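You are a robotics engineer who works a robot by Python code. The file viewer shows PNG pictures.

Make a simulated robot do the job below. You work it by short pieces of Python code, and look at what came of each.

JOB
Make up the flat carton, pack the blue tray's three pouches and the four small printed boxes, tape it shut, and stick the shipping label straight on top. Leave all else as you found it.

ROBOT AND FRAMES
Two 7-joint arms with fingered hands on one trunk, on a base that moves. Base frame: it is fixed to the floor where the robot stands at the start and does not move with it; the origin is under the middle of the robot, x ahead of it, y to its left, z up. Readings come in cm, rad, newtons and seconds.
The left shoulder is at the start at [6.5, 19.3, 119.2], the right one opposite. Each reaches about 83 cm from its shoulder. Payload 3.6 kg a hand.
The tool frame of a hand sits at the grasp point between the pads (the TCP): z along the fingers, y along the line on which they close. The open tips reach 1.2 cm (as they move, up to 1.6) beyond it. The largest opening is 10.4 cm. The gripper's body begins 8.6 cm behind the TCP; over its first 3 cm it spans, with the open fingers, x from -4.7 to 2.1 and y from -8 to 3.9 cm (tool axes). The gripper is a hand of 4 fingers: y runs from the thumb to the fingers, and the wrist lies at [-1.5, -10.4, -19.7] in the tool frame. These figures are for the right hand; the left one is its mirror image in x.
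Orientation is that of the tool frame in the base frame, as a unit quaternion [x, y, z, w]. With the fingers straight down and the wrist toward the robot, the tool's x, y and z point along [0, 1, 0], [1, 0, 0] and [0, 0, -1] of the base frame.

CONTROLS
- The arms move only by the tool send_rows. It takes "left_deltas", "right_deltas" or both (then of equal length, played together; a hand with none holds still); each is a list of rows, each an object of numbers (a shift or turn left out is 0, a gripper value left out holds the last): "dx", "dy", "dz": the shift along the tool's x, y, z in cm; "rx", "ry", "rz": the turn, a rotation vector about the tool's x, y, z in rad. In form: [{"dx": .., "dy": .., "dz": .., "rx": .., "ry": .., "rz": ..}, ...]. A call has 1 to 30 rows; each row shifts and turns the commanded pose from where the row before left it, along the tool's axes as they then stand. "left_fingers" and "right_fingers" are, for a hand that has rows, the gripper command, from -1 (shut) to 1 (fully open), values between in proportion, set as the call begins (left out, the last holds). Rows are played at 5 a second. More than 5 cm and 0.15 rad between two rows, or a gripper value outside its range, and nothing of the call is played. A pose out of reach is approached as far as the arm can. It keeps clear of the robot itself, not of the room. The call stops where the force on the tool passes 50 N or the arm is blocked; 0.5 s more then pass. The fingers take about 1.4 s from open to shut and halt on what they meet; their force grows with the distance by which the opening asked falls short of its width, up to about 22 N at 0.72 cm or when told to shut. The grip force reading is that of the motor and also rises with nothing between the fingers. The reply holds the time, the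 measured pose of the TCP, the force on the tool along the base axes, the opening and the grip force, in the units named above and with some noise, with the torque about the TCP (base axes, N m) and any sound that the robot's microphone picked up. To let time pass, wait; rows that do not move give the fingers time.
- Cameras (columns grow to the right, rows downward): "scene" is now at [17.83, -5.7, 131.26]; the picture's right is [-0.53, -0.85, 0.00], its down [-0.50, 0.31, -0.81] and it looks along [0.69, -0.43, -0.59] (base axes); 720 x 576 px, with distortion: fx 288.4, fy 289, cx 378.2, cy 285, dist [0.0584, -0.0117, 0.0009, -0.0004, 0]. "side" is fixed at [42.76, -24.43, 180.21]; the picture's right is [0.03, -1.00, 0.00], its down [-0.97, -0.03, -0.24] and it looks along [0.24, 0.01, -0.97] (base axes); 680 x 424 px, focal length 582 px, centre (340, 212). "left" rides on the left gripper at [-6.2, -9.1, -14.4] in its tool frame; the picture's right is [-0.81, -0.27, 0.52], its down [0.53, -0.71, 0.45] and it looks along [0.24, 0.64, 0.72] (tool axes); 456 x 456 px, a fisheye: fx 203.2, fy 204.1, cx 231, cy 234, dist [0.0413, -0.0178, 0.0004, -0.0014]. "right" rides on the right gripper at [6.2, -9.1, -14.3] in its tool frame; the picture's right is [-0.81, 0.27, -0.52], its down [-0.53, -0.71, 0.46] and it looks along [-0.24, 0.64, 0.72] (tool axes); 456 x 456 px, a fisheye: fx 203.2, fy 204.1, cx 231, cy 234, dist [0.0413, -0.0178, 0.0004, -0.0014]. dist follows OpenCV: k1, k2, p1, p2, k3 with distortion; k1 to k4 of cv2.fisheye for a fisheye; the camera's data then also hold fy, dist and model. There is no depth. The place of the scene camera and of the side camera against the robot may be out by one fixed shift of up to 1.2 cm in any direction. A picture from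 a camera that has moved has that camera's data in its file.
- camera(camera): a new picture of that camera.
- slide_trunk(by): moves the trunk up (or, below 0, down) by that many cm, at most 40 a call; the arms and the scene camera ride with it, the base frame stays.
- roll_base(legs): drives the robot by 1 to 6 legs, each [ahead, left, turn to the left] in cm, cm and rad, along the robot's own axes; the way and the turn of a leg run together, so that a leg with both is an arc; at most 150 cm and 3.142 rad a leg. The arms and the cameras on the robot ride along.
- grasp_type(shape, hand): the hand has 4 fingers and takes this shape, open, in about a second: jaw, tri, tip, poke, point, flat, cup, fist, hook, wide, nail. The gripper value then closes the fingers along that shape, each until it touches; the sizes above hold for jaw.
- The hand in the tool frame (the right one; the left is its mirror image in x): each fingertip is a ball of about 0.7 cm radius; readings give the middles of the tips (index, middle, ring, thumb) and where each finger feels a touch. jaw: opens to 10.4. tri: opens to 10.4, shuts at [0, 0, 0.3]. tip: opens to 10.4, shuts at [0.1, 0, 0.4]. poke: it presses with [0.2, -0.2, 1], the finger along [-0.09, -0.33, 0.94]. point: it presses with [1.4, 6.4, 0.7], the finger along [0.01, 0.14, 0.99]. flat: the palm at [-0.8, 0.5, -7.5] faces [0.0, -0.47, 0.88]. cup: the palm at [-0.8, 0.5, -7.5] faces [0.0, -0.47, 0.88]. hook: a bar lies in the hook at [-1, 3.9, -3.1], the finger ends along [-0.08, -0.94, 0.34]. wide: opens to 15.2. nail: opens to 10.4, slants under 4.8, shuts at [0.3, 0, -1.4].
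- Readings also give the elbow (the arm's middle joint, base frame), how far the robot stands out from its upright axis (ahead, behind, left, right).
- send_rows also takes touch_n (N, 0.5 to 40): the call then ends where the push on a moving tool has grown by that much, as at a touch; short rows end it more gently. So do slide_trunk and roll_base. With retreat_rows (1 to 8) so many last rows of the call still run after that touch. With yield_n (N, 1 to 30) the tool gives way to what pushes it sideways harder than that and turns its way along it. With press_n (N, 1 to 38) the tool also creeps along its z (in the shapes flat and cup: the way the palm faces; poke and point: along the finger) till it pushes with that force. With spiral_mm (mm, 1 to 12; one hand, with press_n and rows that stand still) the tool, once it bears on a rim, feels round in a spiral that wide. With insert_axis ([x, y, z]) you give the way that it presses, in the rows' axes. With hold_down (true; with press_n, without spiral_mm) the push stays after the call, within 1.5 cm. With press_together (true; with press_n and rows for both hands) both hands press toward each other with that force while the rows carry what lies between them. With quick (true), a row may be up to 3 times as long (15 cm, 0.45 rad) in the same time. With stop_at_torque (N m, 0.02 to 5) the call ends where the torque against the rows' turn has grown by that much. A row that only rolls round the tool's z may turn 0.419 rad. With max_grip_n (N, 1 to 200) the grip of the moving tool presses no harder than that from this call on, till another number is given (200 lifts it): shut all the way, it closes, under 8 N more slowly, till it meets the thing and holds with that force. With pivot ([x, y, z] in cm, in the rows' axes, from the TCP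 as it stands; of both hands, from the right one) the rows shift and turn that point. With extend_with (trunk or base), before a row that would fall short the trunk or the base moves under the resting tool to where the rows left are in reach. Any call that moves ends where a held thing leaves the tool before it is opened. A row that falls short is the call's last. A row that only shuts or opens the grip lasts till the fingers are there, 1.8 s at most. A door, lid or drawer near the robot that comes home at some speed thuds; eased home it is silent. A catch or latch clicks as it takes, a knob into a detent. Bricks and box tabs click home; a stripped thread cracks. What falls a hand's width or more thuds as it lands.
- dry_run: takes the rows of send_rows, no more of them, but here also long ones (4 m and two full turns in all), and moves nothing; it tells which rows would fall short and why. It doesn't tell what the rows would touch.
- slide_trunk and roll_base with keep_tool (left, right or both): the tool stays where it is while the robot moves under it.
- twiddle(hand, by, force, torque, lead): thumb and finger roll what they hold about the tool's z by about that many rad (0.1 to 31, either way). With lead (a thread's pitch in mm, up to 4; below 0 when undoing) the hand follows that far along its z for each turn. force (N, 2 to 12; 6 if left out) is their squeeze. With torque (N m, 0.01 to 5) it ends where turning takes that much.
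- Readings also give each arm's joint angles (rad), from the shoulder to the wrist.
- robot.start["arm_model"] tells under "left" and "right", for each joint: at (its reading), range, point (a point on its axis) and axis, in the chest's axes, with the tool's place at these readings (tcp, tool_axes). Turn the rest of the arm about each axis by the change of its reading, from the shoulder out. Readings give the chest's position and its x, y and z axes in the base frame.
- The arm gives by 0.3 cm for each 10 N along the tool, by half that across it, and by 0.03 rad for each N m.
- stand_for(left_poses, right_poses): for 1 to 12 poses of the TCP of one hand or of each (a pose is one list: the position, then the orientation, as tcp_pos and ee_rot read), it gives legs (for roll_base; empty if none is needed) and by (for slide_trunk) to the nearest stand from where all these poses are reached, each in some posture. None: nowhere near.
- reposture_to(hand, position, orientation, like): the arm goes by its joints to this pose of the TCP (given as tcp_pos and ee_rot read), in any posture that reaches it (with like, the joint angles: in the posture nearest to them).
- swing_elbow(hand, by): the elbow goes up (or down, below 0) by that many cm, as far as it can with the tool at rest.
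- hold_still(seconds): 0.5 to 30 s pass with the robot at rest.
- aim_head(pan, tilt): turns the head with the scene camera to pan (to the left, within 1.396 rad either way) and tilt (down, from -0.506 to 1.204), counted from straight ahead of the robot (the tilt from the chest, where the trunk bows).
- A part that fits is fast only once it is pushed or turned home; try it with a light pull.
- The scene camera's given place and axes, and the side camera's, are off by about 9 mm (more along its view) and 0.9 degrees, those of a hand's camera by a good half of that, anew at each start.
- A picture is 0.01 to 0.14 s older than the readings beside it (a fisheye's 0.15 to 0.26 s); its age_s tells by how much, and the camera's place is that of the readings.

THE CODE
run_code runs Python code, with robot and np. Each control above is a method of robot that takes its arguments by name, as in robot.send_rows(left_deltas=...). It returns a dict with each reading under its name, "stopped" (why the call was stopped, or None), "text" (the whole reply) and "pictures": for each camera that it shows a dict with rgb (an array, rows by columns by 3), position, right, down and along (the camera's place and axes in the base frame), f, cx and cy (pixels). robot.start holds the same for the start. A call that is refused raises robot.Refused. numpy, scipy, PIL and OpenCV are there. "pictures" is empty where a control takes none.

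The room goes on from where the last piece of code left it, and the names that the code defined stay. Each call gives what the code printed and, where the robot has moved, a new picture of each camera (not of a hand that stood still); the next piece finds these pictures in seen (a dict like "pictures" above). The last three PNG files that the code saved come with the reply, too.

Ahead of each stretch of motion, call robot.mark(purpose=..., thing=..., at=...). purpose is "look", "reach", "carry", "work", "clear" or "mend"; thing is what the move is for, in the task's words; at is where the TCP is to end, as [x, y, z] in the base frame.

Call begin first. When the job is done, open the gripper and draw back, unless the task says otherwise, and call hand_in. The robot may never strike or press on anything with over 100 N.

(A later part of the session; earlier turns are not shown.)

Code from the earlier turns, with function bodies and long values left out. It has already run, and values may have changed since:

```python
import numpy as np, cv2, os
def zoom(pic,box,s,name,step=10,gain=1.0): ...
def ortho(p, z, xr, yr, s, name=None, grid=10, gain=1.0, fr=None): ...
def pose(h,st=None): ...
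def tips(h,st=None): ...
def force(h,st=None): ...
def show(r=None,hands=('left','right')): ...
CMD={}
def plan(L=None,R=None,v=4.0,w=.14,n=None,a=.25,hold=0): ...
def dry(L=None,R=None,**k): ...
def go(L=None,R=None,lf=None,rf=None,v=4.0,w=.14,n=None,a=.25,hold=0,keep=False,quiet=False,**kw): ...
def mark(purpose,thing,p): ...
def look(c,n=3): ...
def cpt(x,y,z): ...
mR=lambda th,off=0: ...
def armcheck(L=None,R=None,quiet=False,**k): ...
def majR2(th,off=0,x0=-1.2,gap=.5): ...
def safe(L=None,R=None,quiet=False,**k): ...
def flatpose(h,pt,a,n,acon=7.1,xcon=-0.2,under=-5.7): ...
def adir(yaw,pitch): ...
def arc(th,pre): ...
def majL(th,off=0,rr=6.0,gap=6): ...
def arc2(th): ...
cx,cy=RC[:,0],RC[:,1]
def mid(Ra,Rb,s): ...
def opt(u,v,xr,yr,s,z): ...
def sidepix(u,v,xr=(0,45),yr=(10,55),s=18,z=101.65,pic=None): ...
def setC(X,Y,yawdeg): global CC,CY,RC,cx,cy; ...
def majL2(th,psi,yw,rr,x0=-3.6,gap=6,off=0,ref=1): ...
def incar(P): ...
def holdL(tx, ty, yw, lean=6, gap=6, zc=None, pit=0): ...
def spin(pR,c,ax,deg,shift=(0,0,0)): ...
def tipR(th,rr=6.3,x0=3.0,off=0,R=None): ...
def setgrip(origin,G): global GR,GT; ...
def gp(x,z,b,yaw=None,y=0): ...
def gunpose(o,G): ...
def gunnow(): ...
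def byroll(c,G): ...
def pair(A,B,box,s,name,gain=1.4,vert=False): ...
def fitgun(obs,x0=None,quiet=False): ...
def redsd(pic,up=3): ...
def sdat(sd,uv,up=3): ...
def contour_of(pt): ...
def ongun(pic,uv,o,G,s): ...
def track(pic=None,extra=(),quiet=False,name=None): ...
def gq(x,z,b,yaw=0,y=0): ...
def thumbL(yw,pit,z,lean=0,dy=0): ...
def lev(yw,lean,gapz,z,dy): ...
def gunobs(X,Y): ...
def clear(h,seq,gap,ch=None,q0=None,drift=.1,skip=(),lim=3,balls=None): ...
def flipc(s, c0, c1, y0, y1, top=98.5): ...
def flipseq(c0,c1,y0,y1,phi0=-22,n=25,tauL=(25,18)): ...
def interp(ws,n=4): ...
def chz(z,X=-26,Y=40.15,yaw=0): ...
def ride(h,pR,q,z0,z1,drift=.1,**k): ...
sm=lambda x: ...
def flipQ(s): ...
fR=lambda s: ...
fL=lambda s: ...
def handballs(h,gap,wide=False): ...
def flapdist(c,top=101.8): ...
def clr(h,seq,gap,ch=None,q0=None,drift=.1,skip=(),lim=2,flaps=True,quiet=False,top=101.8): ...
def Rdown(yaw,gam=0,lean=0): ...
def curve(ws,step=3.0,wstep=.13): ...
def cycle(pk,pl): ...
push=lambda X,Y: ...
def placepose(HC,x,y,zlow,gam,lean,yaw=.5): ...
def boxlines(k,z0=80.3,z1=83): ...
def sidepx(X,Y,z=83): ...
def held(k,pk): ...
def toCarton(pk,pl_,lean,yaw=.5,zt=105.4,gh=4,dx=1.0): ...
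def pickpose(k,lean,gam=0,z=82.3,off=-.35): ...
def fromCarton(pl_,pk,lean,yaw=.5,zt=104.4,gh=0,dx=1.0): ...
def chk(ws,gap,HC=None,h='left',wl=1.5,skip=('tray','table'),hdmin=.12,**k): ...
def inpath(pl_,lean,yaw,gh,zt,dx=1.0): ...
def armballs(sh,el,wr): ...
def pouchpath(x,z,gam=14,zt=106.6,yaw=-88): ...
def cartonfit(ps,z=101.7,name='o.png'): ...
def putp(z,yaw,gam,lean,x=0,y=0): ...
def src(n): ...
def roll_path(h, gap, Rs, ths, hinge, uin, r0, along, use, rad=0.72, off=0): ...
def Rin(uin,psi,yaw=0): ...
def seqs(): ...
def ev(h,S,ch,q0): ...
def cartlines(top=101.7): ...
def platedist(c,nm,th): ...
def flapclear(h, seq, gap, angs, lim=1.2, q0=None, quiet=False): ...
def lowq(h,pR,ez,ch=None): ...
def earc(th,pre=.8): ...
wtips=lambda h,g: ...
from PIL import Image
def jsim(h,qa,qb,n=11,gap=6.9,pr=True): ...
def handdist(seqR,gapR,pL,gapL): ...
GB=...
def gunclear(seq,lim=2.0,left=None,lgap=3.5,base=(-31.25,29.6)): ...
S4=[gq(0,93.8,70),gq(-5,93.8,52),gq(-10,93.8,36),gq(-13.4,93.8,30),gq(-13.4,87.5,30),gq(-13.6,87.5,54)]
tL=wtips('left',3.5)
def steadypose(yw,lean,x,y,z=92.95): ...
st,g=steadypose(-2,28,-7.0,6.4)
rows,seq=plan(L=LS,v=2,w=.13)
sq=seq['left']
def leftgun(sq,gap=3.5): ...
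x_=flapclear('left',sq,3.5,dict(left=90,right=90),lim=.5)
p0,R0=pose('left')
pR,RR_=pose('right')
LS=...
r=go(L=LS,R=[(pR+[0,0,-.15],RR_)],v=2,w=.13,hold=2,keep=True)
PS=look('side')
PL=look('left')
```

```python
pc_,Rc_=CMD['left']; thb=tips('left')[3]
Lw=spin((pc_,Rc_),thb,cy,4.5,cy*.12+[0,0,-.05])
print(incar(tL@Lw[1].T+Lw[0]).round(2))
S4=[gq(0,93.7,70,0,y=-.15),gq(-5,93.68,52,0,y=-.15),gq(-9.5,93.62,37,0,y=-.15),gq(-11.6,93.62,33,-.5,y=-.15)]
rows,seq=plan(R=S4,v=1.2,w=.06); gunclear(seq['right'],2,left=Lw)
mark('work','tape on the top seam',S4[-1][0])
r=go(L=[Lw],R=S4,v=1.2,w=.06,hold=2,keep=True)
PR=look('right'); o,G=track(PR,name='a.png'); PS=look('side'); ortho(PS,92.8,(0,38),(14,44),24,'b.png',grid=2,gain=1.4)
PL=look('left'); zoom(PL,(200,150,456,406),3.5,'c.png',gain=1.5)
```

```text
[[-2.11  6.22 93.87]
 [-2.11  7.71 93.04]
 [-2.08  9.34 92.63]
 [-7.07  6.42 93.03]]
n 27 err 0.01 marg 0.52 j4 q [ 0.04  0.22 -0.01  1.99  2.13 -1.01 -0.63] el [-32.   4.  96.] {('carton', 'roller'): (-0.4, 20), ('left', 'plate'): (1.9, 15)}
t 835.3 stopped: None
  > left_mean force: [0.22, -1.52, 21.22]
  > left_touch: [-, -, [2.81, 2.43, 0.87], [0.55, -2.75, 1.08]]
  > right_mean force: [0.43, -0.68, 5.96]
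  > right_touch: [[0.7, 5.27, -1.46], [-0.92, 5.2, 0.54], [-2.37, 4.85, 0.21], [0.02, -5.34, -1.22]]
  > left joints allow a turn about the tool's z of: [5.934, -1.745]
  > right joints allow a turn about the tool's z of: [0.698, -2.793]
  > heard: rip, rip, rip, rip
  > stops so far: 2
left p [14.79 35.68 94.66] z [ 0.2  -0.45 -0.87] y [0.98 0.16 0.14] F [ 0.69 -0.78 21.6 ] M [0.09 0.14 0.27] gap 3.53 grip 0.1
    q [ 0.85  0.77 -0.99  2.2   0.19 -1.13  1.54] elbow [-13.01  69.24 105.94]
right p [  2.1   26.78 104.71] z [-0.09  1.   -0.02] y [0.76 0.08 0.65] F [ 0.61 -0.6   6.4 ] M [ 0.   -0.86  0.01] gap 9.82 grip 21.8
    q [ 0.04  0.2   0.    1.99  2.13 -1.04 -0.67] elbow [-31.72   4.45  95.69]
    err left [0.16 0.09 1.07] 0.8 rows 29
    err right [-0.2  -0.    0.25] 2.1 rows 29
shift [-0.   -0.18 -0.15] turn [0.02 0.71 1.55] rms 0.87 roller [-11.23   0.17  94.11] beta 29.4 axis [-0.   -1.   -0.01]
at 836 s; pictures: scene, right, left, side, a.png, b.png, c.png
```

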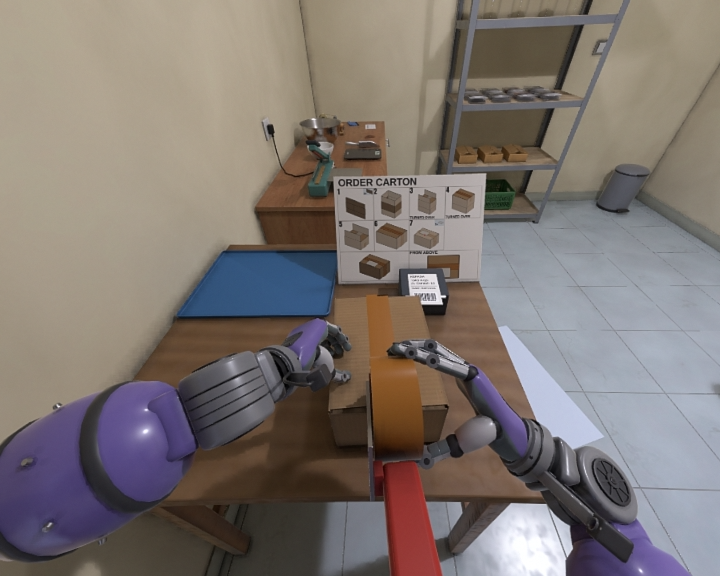

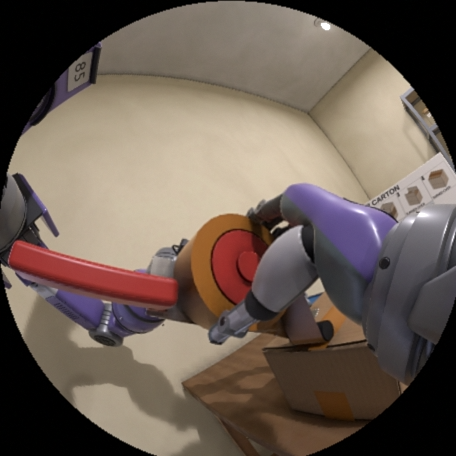

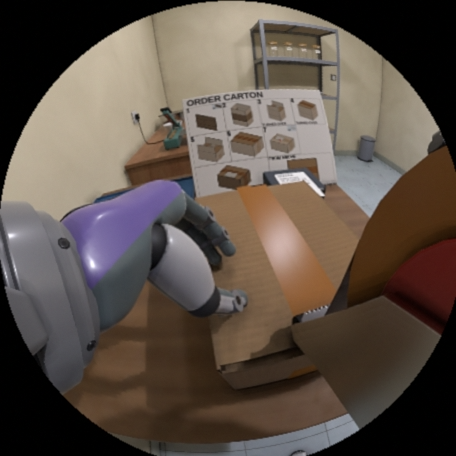

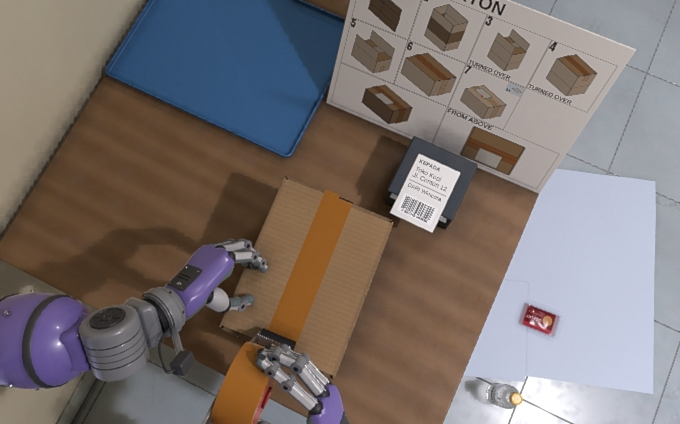

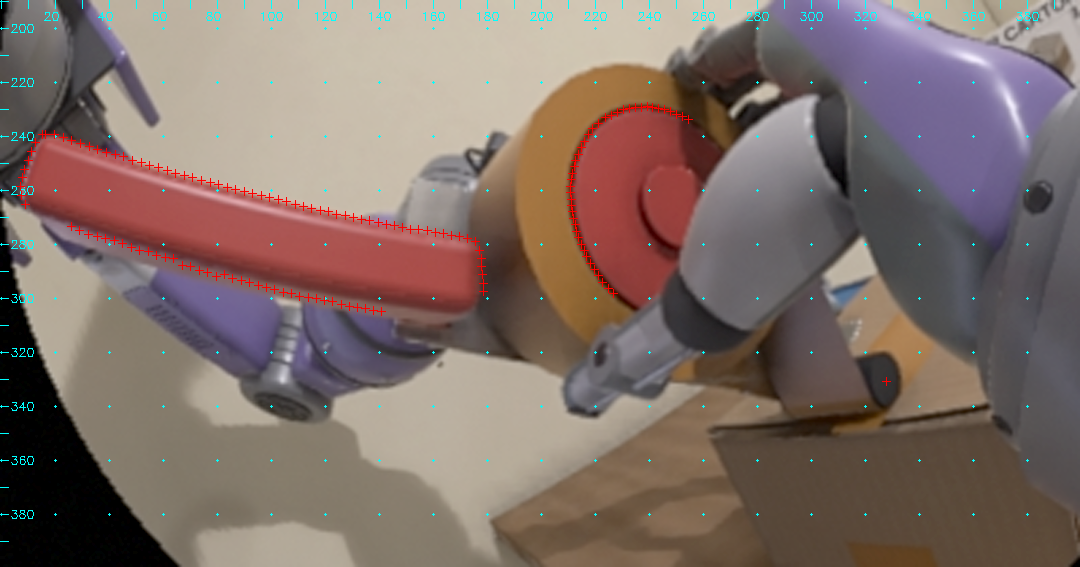

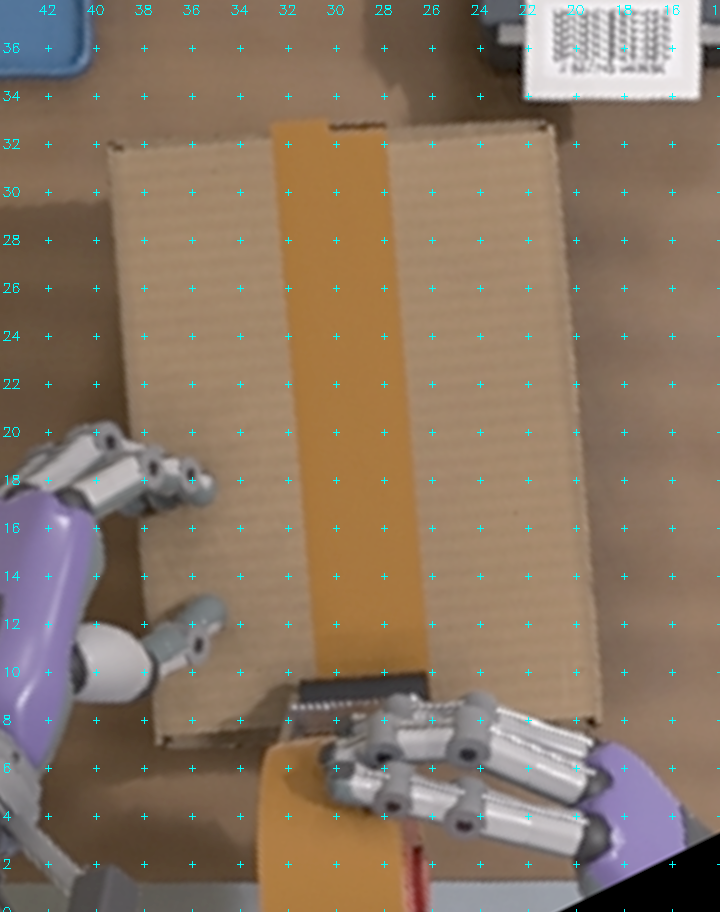

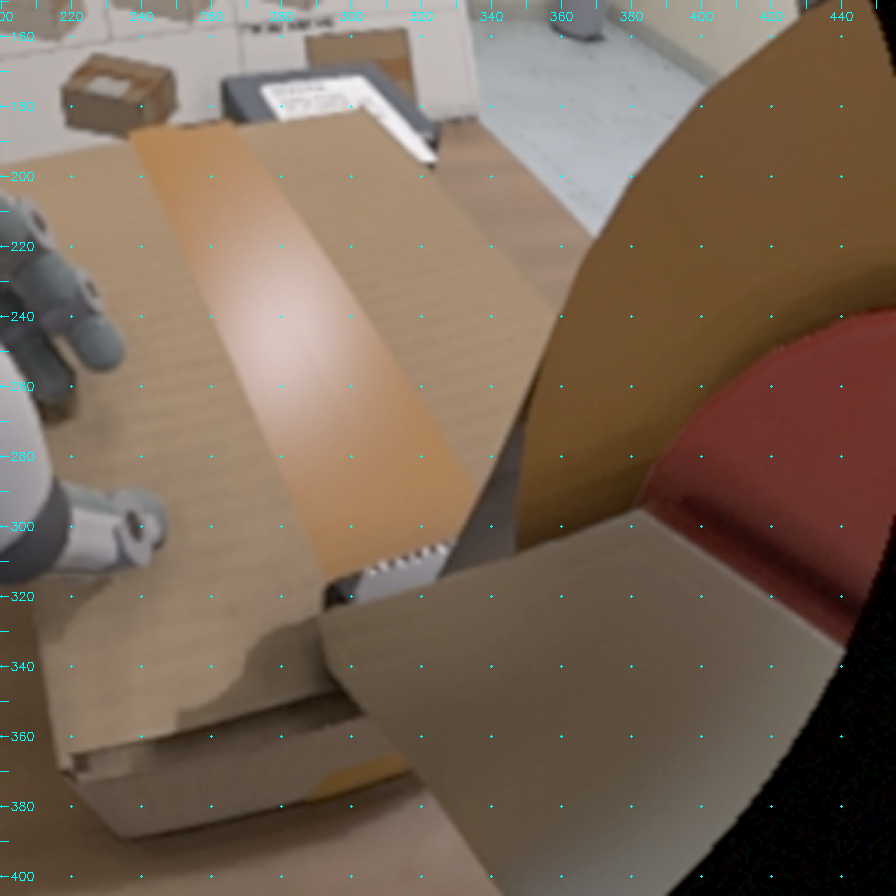

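```python
S5=[gq(-12.5,93.68,32,-1,y=-.3),gq(-13.3,93.5,31,-1.4,y=-.3),gq(-13.8,92.95,30.5,-1.7,y=-.3),gq(-13.7,92.2,30.5,-1.7,y=-.3),gq(-13.1,91.5,31,-1.7,y=-.3)]
rows,seq=plan(R=S5,v=.5,w=.04); gunclear(seq['right'],2)
r=go(R=S5,v=.5,w=.04,hold=2,keep=True)
PR=look('right'); o,G=track(PR,name='a.png'); PS=look('side'); ortho(PS,92.8,(0,25),(18,43),30,'b.png',grid=2,gain=1.4)
PL=look('left'); zoom(PL,(200,230,420,420),4.2,'c.png',gain=1.5); print(force('left'))
```

```text
n 13 err 0.01 marg 0.47 j4 q [-0.03  0.18  0.02  1.97  2.15 -1.08 -0.75] el [-34.   5.  96.] {('carton', 'roller'): (-0.9, 12), ('carton', 'blade'): (1.2, 12)}
t 839.0 stopped: None
  > left_mean force: [0.3, 0.57, 19.72]
  > left_touch: [-, -, [2.81, 2.63, 0.81], [0.47, -2.68, 1.2]]
  > right_mean force: [-3.58, 1.47, -4.17]
  > right_touch: [[0.59, 5.1, -1.52], [-1.04, 5.0, 0.49], [-2.38, 4.63, 0.18], [0.29, -5.43, -1.27]]
  > right joints allow a turn about the tool's z of: [0.873, -2.618]
  > stops so far: 2
right p [  0.12  26.63 101.92] z [-0.07  1.   -0.02] y [0.76 0.07 0.65] F [-3.38 -0.79 -4.1 ] M [-0.01  0.29 -0.02] gap 9.73 grip 22.0
    q [-0.03  0.23 -0.02  1.96  2.2  -1.05 -0.8 ] elbow [-34.     3.73  96.58]
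    err right [-0.29  0.01 -0.21] 0.3 rows 15
shift [-0.3  -0.05 -0.08] turn [ 0.02 -0.21 -2.39] rms 0.78 roller [-14.07  -0.15  91.18] beta 33.3 axis [-0.03 -1.   -0.  ]
[-0.04  1.52 20.2 ]
at 839 s; pictures: scene, right, side, a.png, b.png, c.png
```

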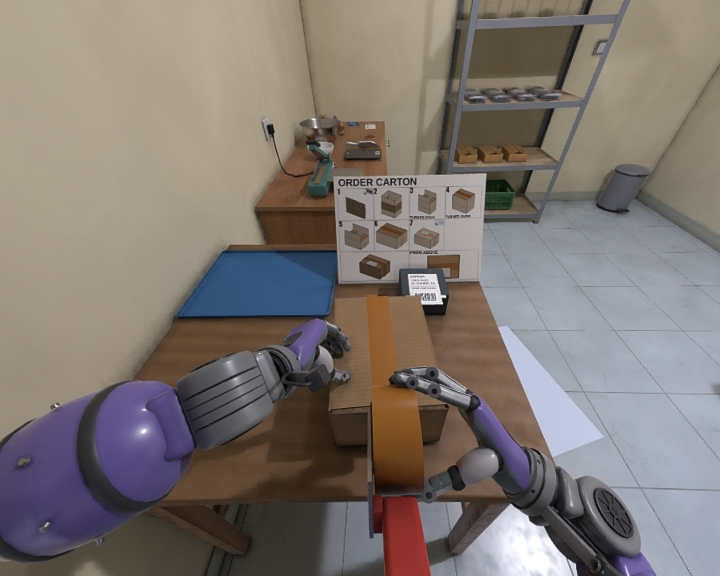

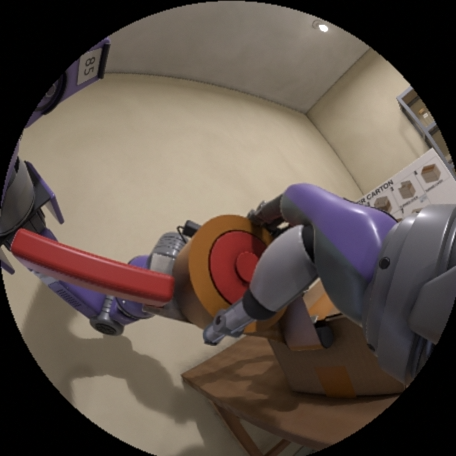

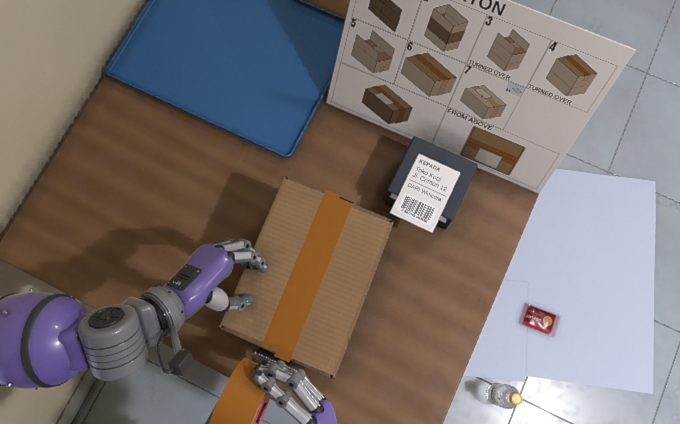

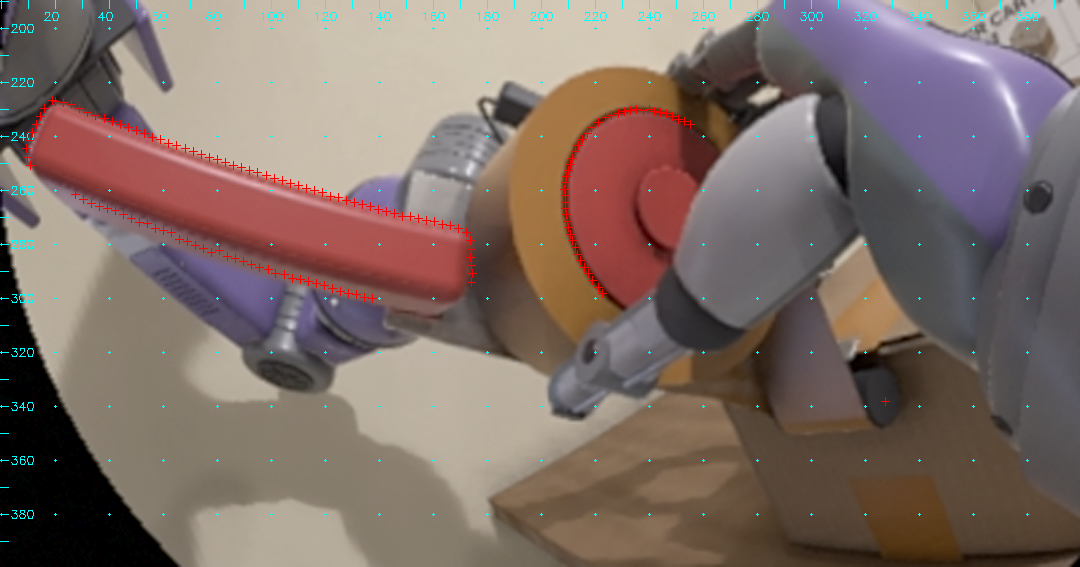

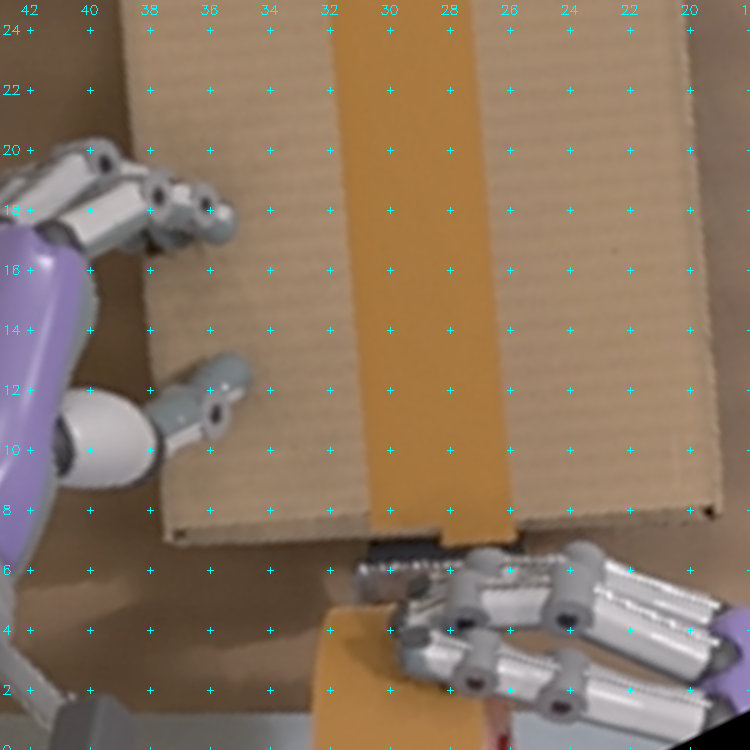

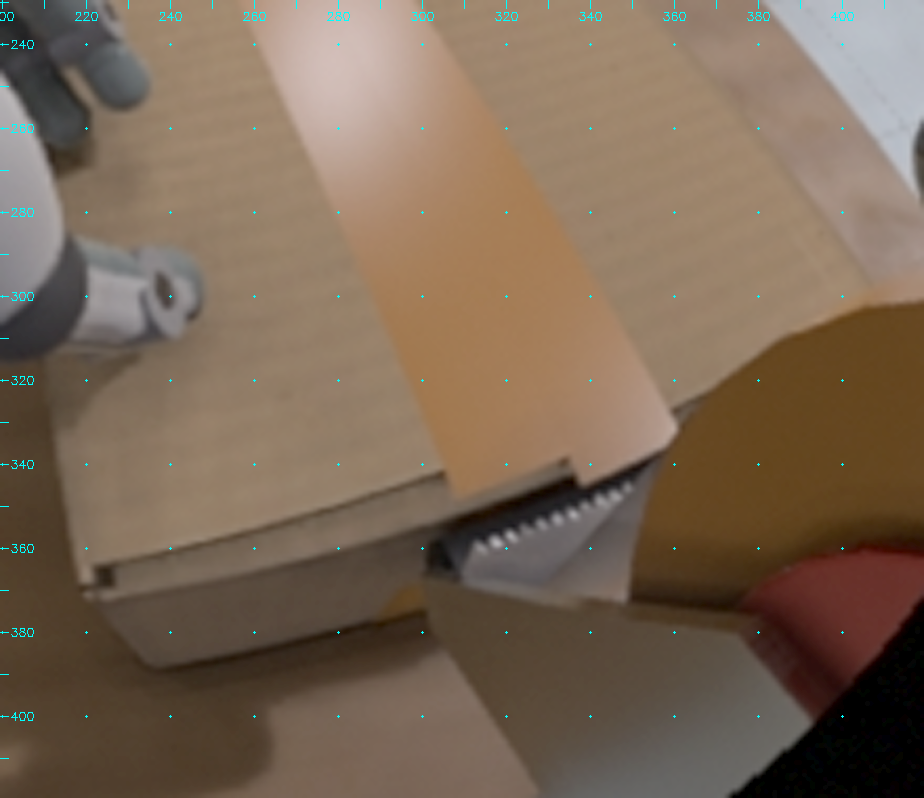

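```python
S6=[gq(-12.75,91.1,31,-1.7,y=-.3),gq(-12.7,87.35,31,-1.7,y=-.3)]
rows,seq=plan(R=S6,v=.6,w=.04); gunclear(seq['right'],2)
r=go(R=S6,v=.6,w=.04,hold=2,keep=True)
PR=look('right'); o,G=track(PR,name='a.png'); zoom(PR,(230,260,400,420),5.5,'b.png',gain=1.6)
PL=look('left'); zoom(PL,(200,250,420,440),4.2,'c.png',gain=1.5); print(force('left'))
```

```text
n 10 err 0.01 marg 0.55 j4 q [ 0.    0.2  -0.02  1.81  2.22 -1.13 -0.9 ] el [-33.   5.  96.] {('carton', 'roller'): (-1.2, 1), ('carton', 'blade'): (-0.5, 4), ('carton', 'plate'): (1.7, 4)}
t 842.0 stopped: None
  > left_mean force: [1.35, 0.46, 18.67]
  > left_touch: [-, -, [2.74, 2.34, 0.81], [0.45, -2.71, 1.07]]
  > right_mean force: [-6.84, 2.98, -3.42]
  > right_touch: [[0.6, 5.01, -1.34], [-0.97, 4.92, 0.51], [-2.27, 4.58, 0.19], [0.28, -5.53, -1.24]]
  > right joints allow a turn about the tool's z of: [0.873, -2.443]
  > heard: rip
  > stops so far: 2
right p [ 0.36 26.69 97.67] z [-0.07  1.   -0.01] y [0.77 0.07 0.63] F [-7.32 -0.85 -3.2 ] M [-0.08  0.71  0.  ] gap 10.35 grip 21.9
    q [-0.01  0.21 -0.04  1.8   2.24 -1.11 -0.92] elbow [-33.57   4.06  96.  ]
    err right [-0.46  0.04 -0.31] 1.0 rows 12
shift [-0.17  0.06 -0.13] turn [-0.3   0.66 -2.38] rms 0.9 roller [-13.88   0.07  86.85] beta 34.4 axis [-0.02 -1.   -0.01]
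[ 1.09  1.94 19.5 ]
at 842 s; pictures: scene, right, side, a.png, b.png, c.png
```

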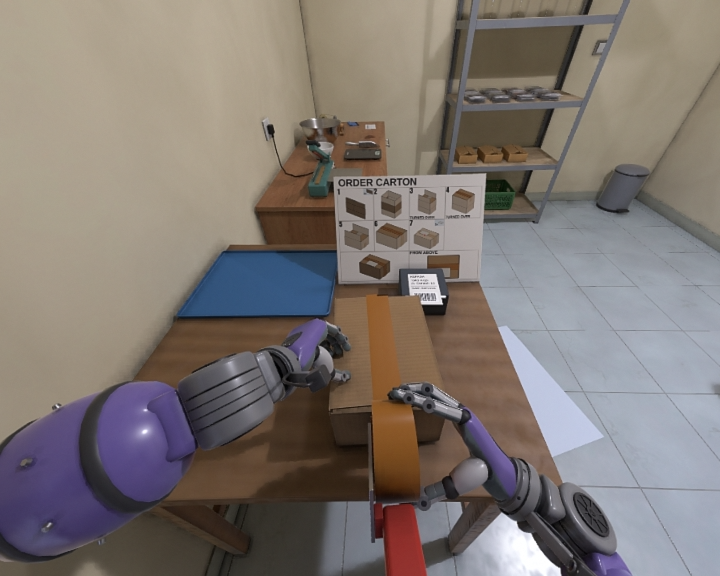

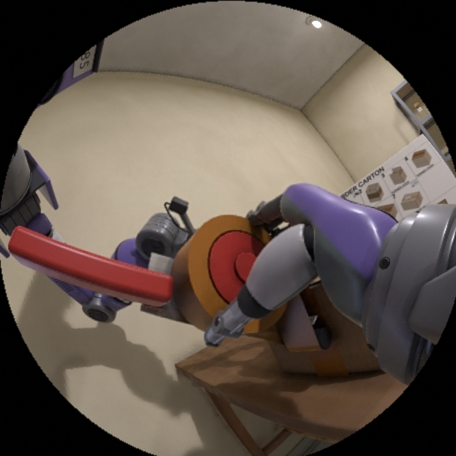

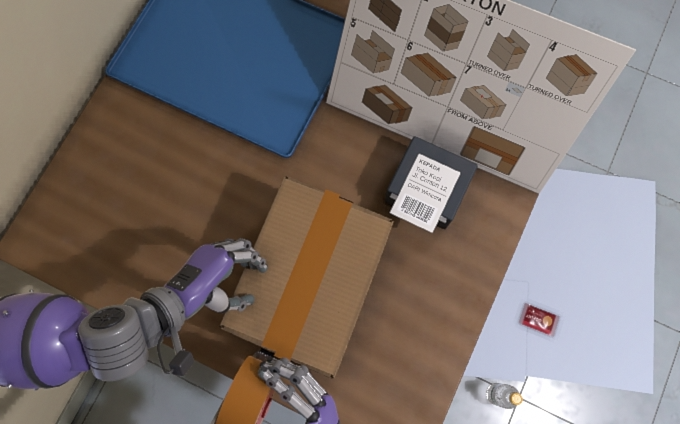

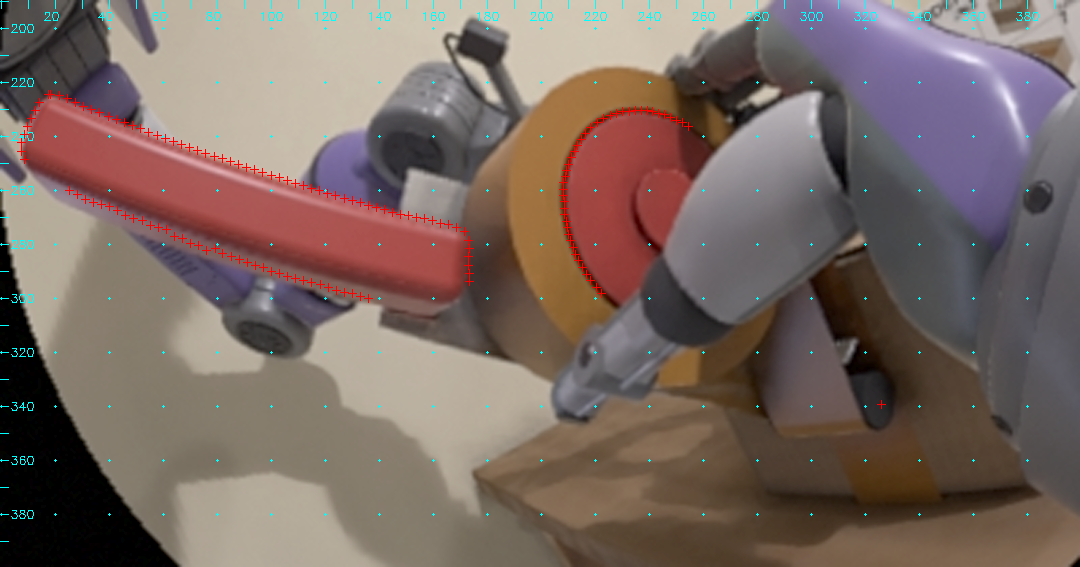

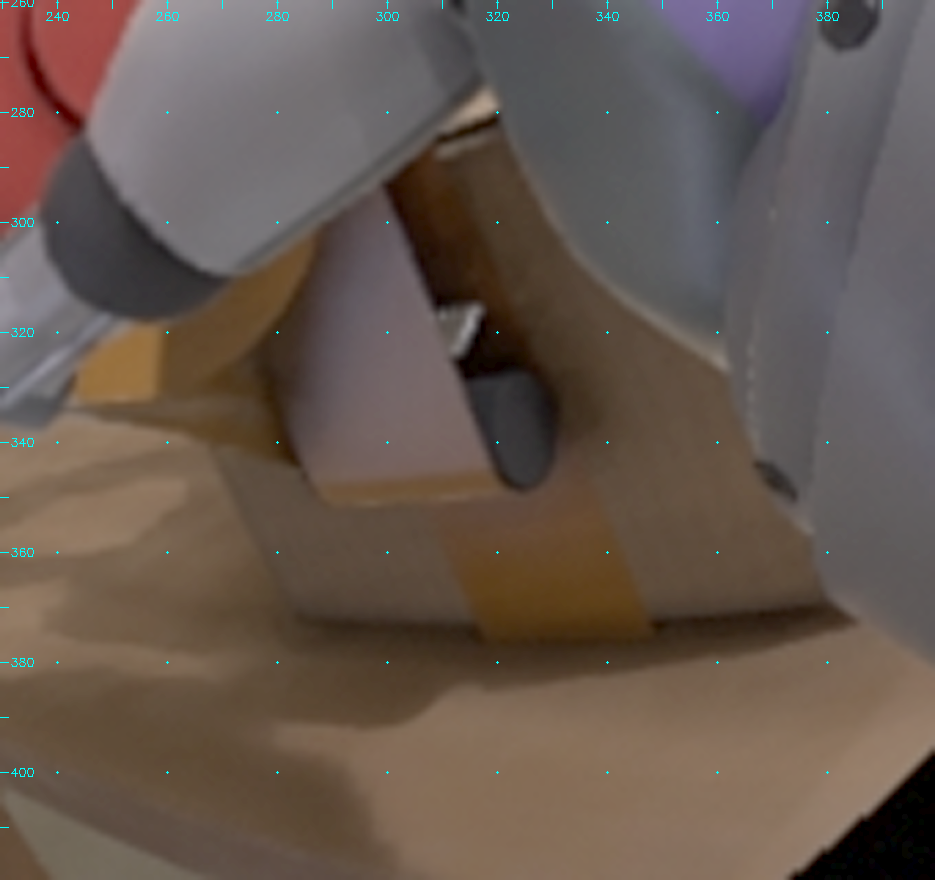

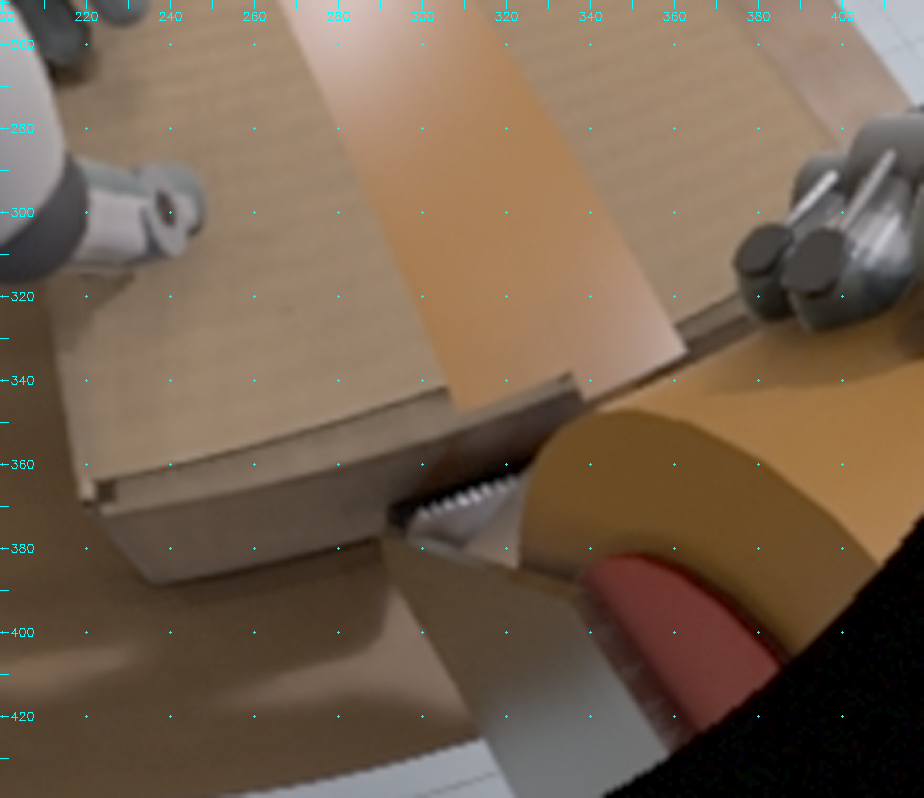

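```python
S7=[gq(-12.8,87.5,39,-1.7,y=-.3),gq(-12.95,87.6,45,-1.7,y=-.3),gq(-13.25,87.65,51.5,-1.7,y=-.3)]
rows,seq=plan(R=S7,v=1,w=.04); gunclear(seq['right'],2)
mark('work','tape gun blade',S7[-1][0])
r=go(R=S7,v=1,w=.04,hold=2,keep=True)
PR=look('right'); o,G=track(PR); zoom(PR,(230,260,400,420),5.5,'b.png',gain=1.6)
PL=look('left'); zoom(PL,(200,250,420,440),4.2,'c.png',gain=1.5); print(force('left'))
```

```text
n 11 err 0.00 marg 0.57 j4 q [ 0.04  0.36 -0.14  1.94  2.12 -0.79 -0.43] el [-32.  -0.  97.] {('carton', 'roller'): (-1.2, 0), ('carton', 'blade'): (-0.5, 0), ('carton', 'roll'): (1.9, 10), ('carton', 'plate'): (1.5, 7)}
t 844.9 stopped: None
  > left_mean force: [0.44, 1.09, 19.2]
  > left_touch: [-, -, [2.84, 2.37, 0.89], [0.46, -2.7, 1.11]]
  > right_mean force: [-5.53, 2.74, -5.71]
  > right_touch: [[0.59, 5.0, -1.36], [-1.0, 4.99, 0.56], [-2.44, 4.62, 0.08], [0.08, -5.57, -1.2]]
  > right joints allow a turn about the tool's z of: [0.524, -2.793]
  > heard: snap
  > stops so far: 2
right p [ 3.96 27.14 99.7 ] z [-0.07  1.   -0.01] y [0.94 0.07 0.32] F [-6.06 -0.48 -6.4 ] M [-0.06  0.57 -0.07] gap 10.3 grip 21.7
    q [ 0.04  0.37 -0.15  1.94  2.13 -0.77 -0.44] elbow [-31.82  -0.36  97.03]
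    err right [-0.42  0.32 -0.13] 0.8 rows 13
shift [ 0.12 -0.14  0.07] turn [-1.6  -0.28 -0.81] rms 0.64 roller [-14.01  -0.19  87.29] beta 53.1 axis [-0.01 -1.    0.02]
[-0.24  0.77 19.7 ]
at 847 s; pictures: scene, right, side, b.png, c.png
```

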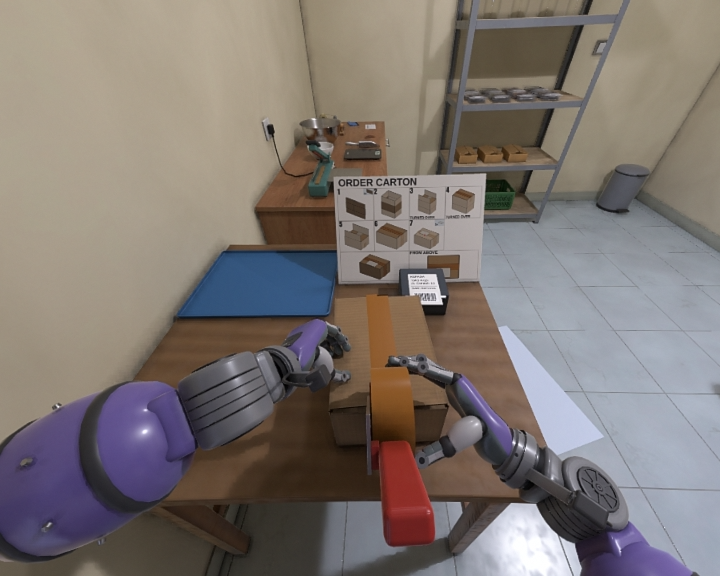

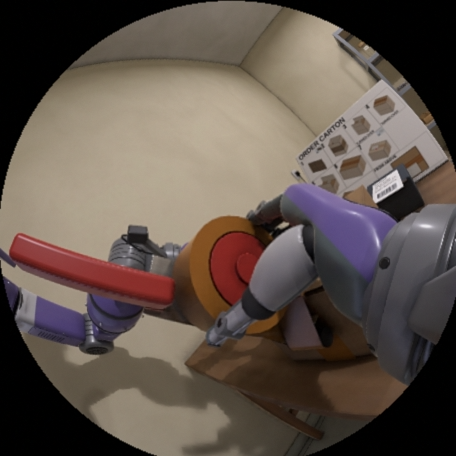

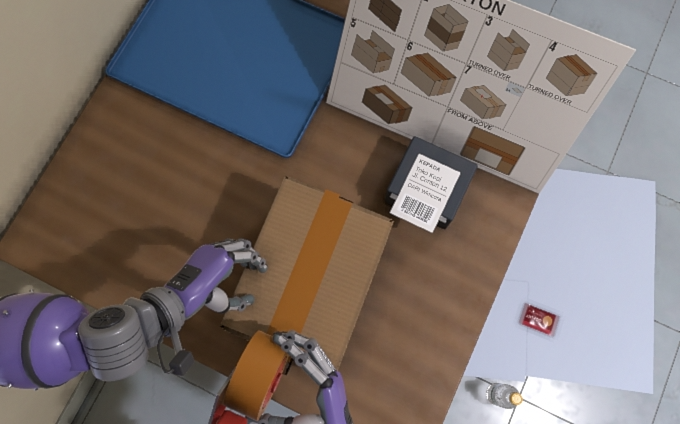

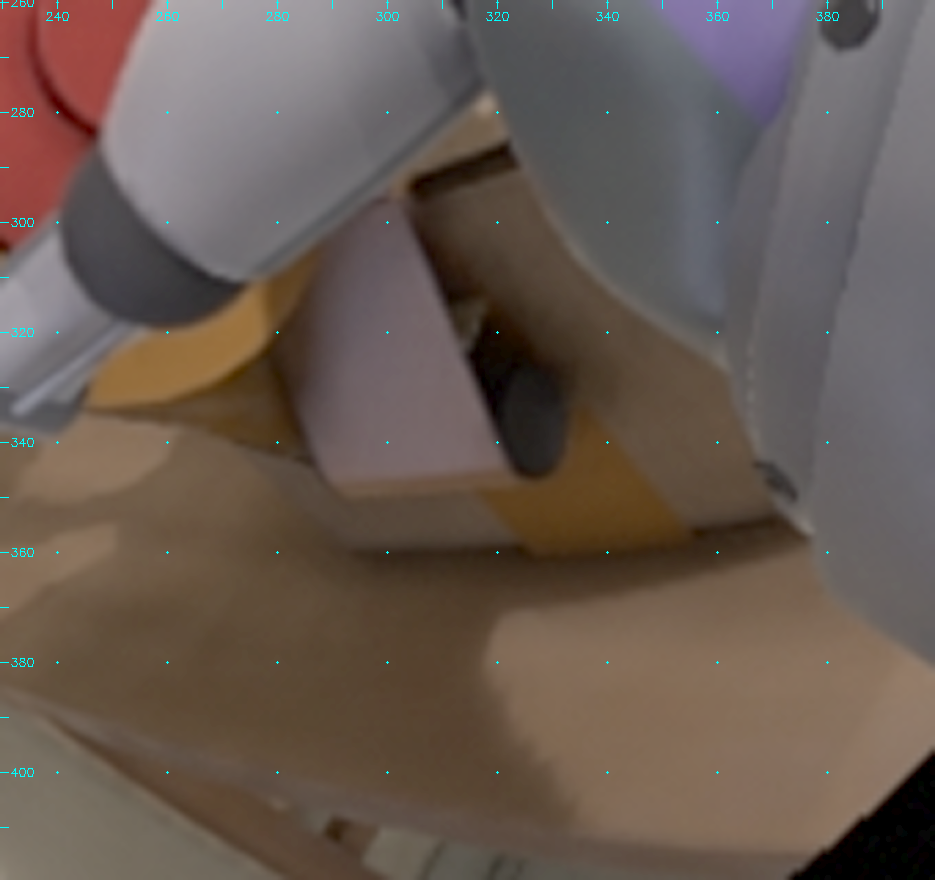

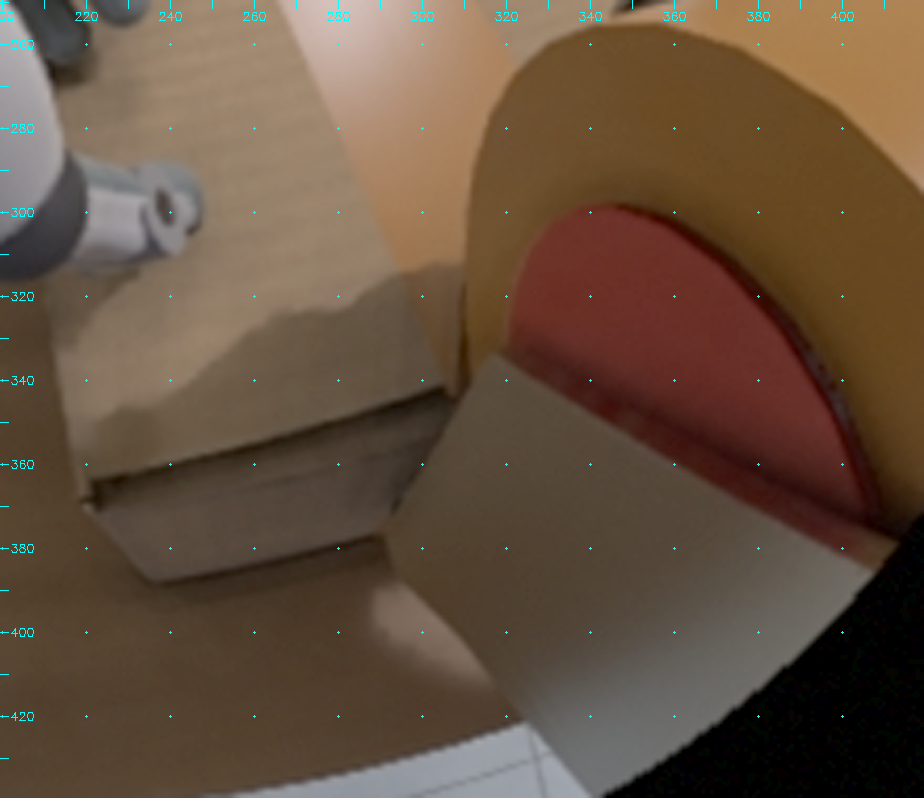

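```python
R1=[gq(-16.0,88.0,51,-1.7,y=-.3),gq(-17.2,92.5,52,-1.7,y=-1.5),gq(-16.5,97.5,52,-1.7,y=-4)]
rows,seq=plan(R=R1,v=2); gunclear(seq['right'][2:],3)
if safe(R=R1,v=2):
    mark('carry','tape gun',[22.2,72.6,83.4])
    r=go(R=R1,v=2)
    PR=look('right'); o,G=track(PR); PL=look('left'); PC=look('scene'); zoom(PR,(220,280,420,456),4.5,'b.png',gain=1.6); zoom(PL,(200,250,420,440),4.2,'c.png',gain=1.5); zoom(PC,(310,280,470,460),5,'a.png',gain=1.4)
```

```text
n 8 err 0.00 marg 0.23 j4 q [-0.07  0.6   0.01  2.29  2.15 -0.63 -0.15] el [-33.  -7. 101.] {('carton', 'roller'): (2.2, 0), ('carton', 'blade'): (1.5, 0)}
right clear {} end elbow [[-33.0, -7.0, 101.0], [-34.0, -2.0, 98.0]] q [-0.06  0.42  0.1   2.29  1.98 -0.8  -0.01]
t 848.9 stopped: None
  > left_touch: [-, -, [2.78, 2.46, 0.8], [0.52, -2.7, 1.21]]
  > right_touch: [[0.51, 5.12, -1.38], [-1.13, 5.03, 0.56], [-2.52, 4.68, 0.21], [-0.02, -5.54, -1.21]]
  > right joints allow a turn about the tool's z of: [0.698, -3.316]
  > stops so far: 2
right p [  1.52  22.96 109.45] z [-0.08  1.   -0.01] y [0.94 0.08 0.34] F [-0.18 -0.08 -4.3 ] M [-0.07 -0.06 -0.03] gap 9.79 grip 22.5
    q [-0.07  0.58  0.02  2.28  2.15 -0.65 -0.17] elbow [-33.61  -6.52 100.85]
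    err right [-0.03  0.09 -0.25] 0.7 rows 10
shift [-0.03 -0.23 -0.04] turn [-1.49 -1.22 -0.24] rms 0.9 roller [-16.64  -4.23  97.15] beta 51.6 axis [-0.02 -1.    0.03]
at 849 s; pictures: scene, right, side, b.png, c.png, a.png
```

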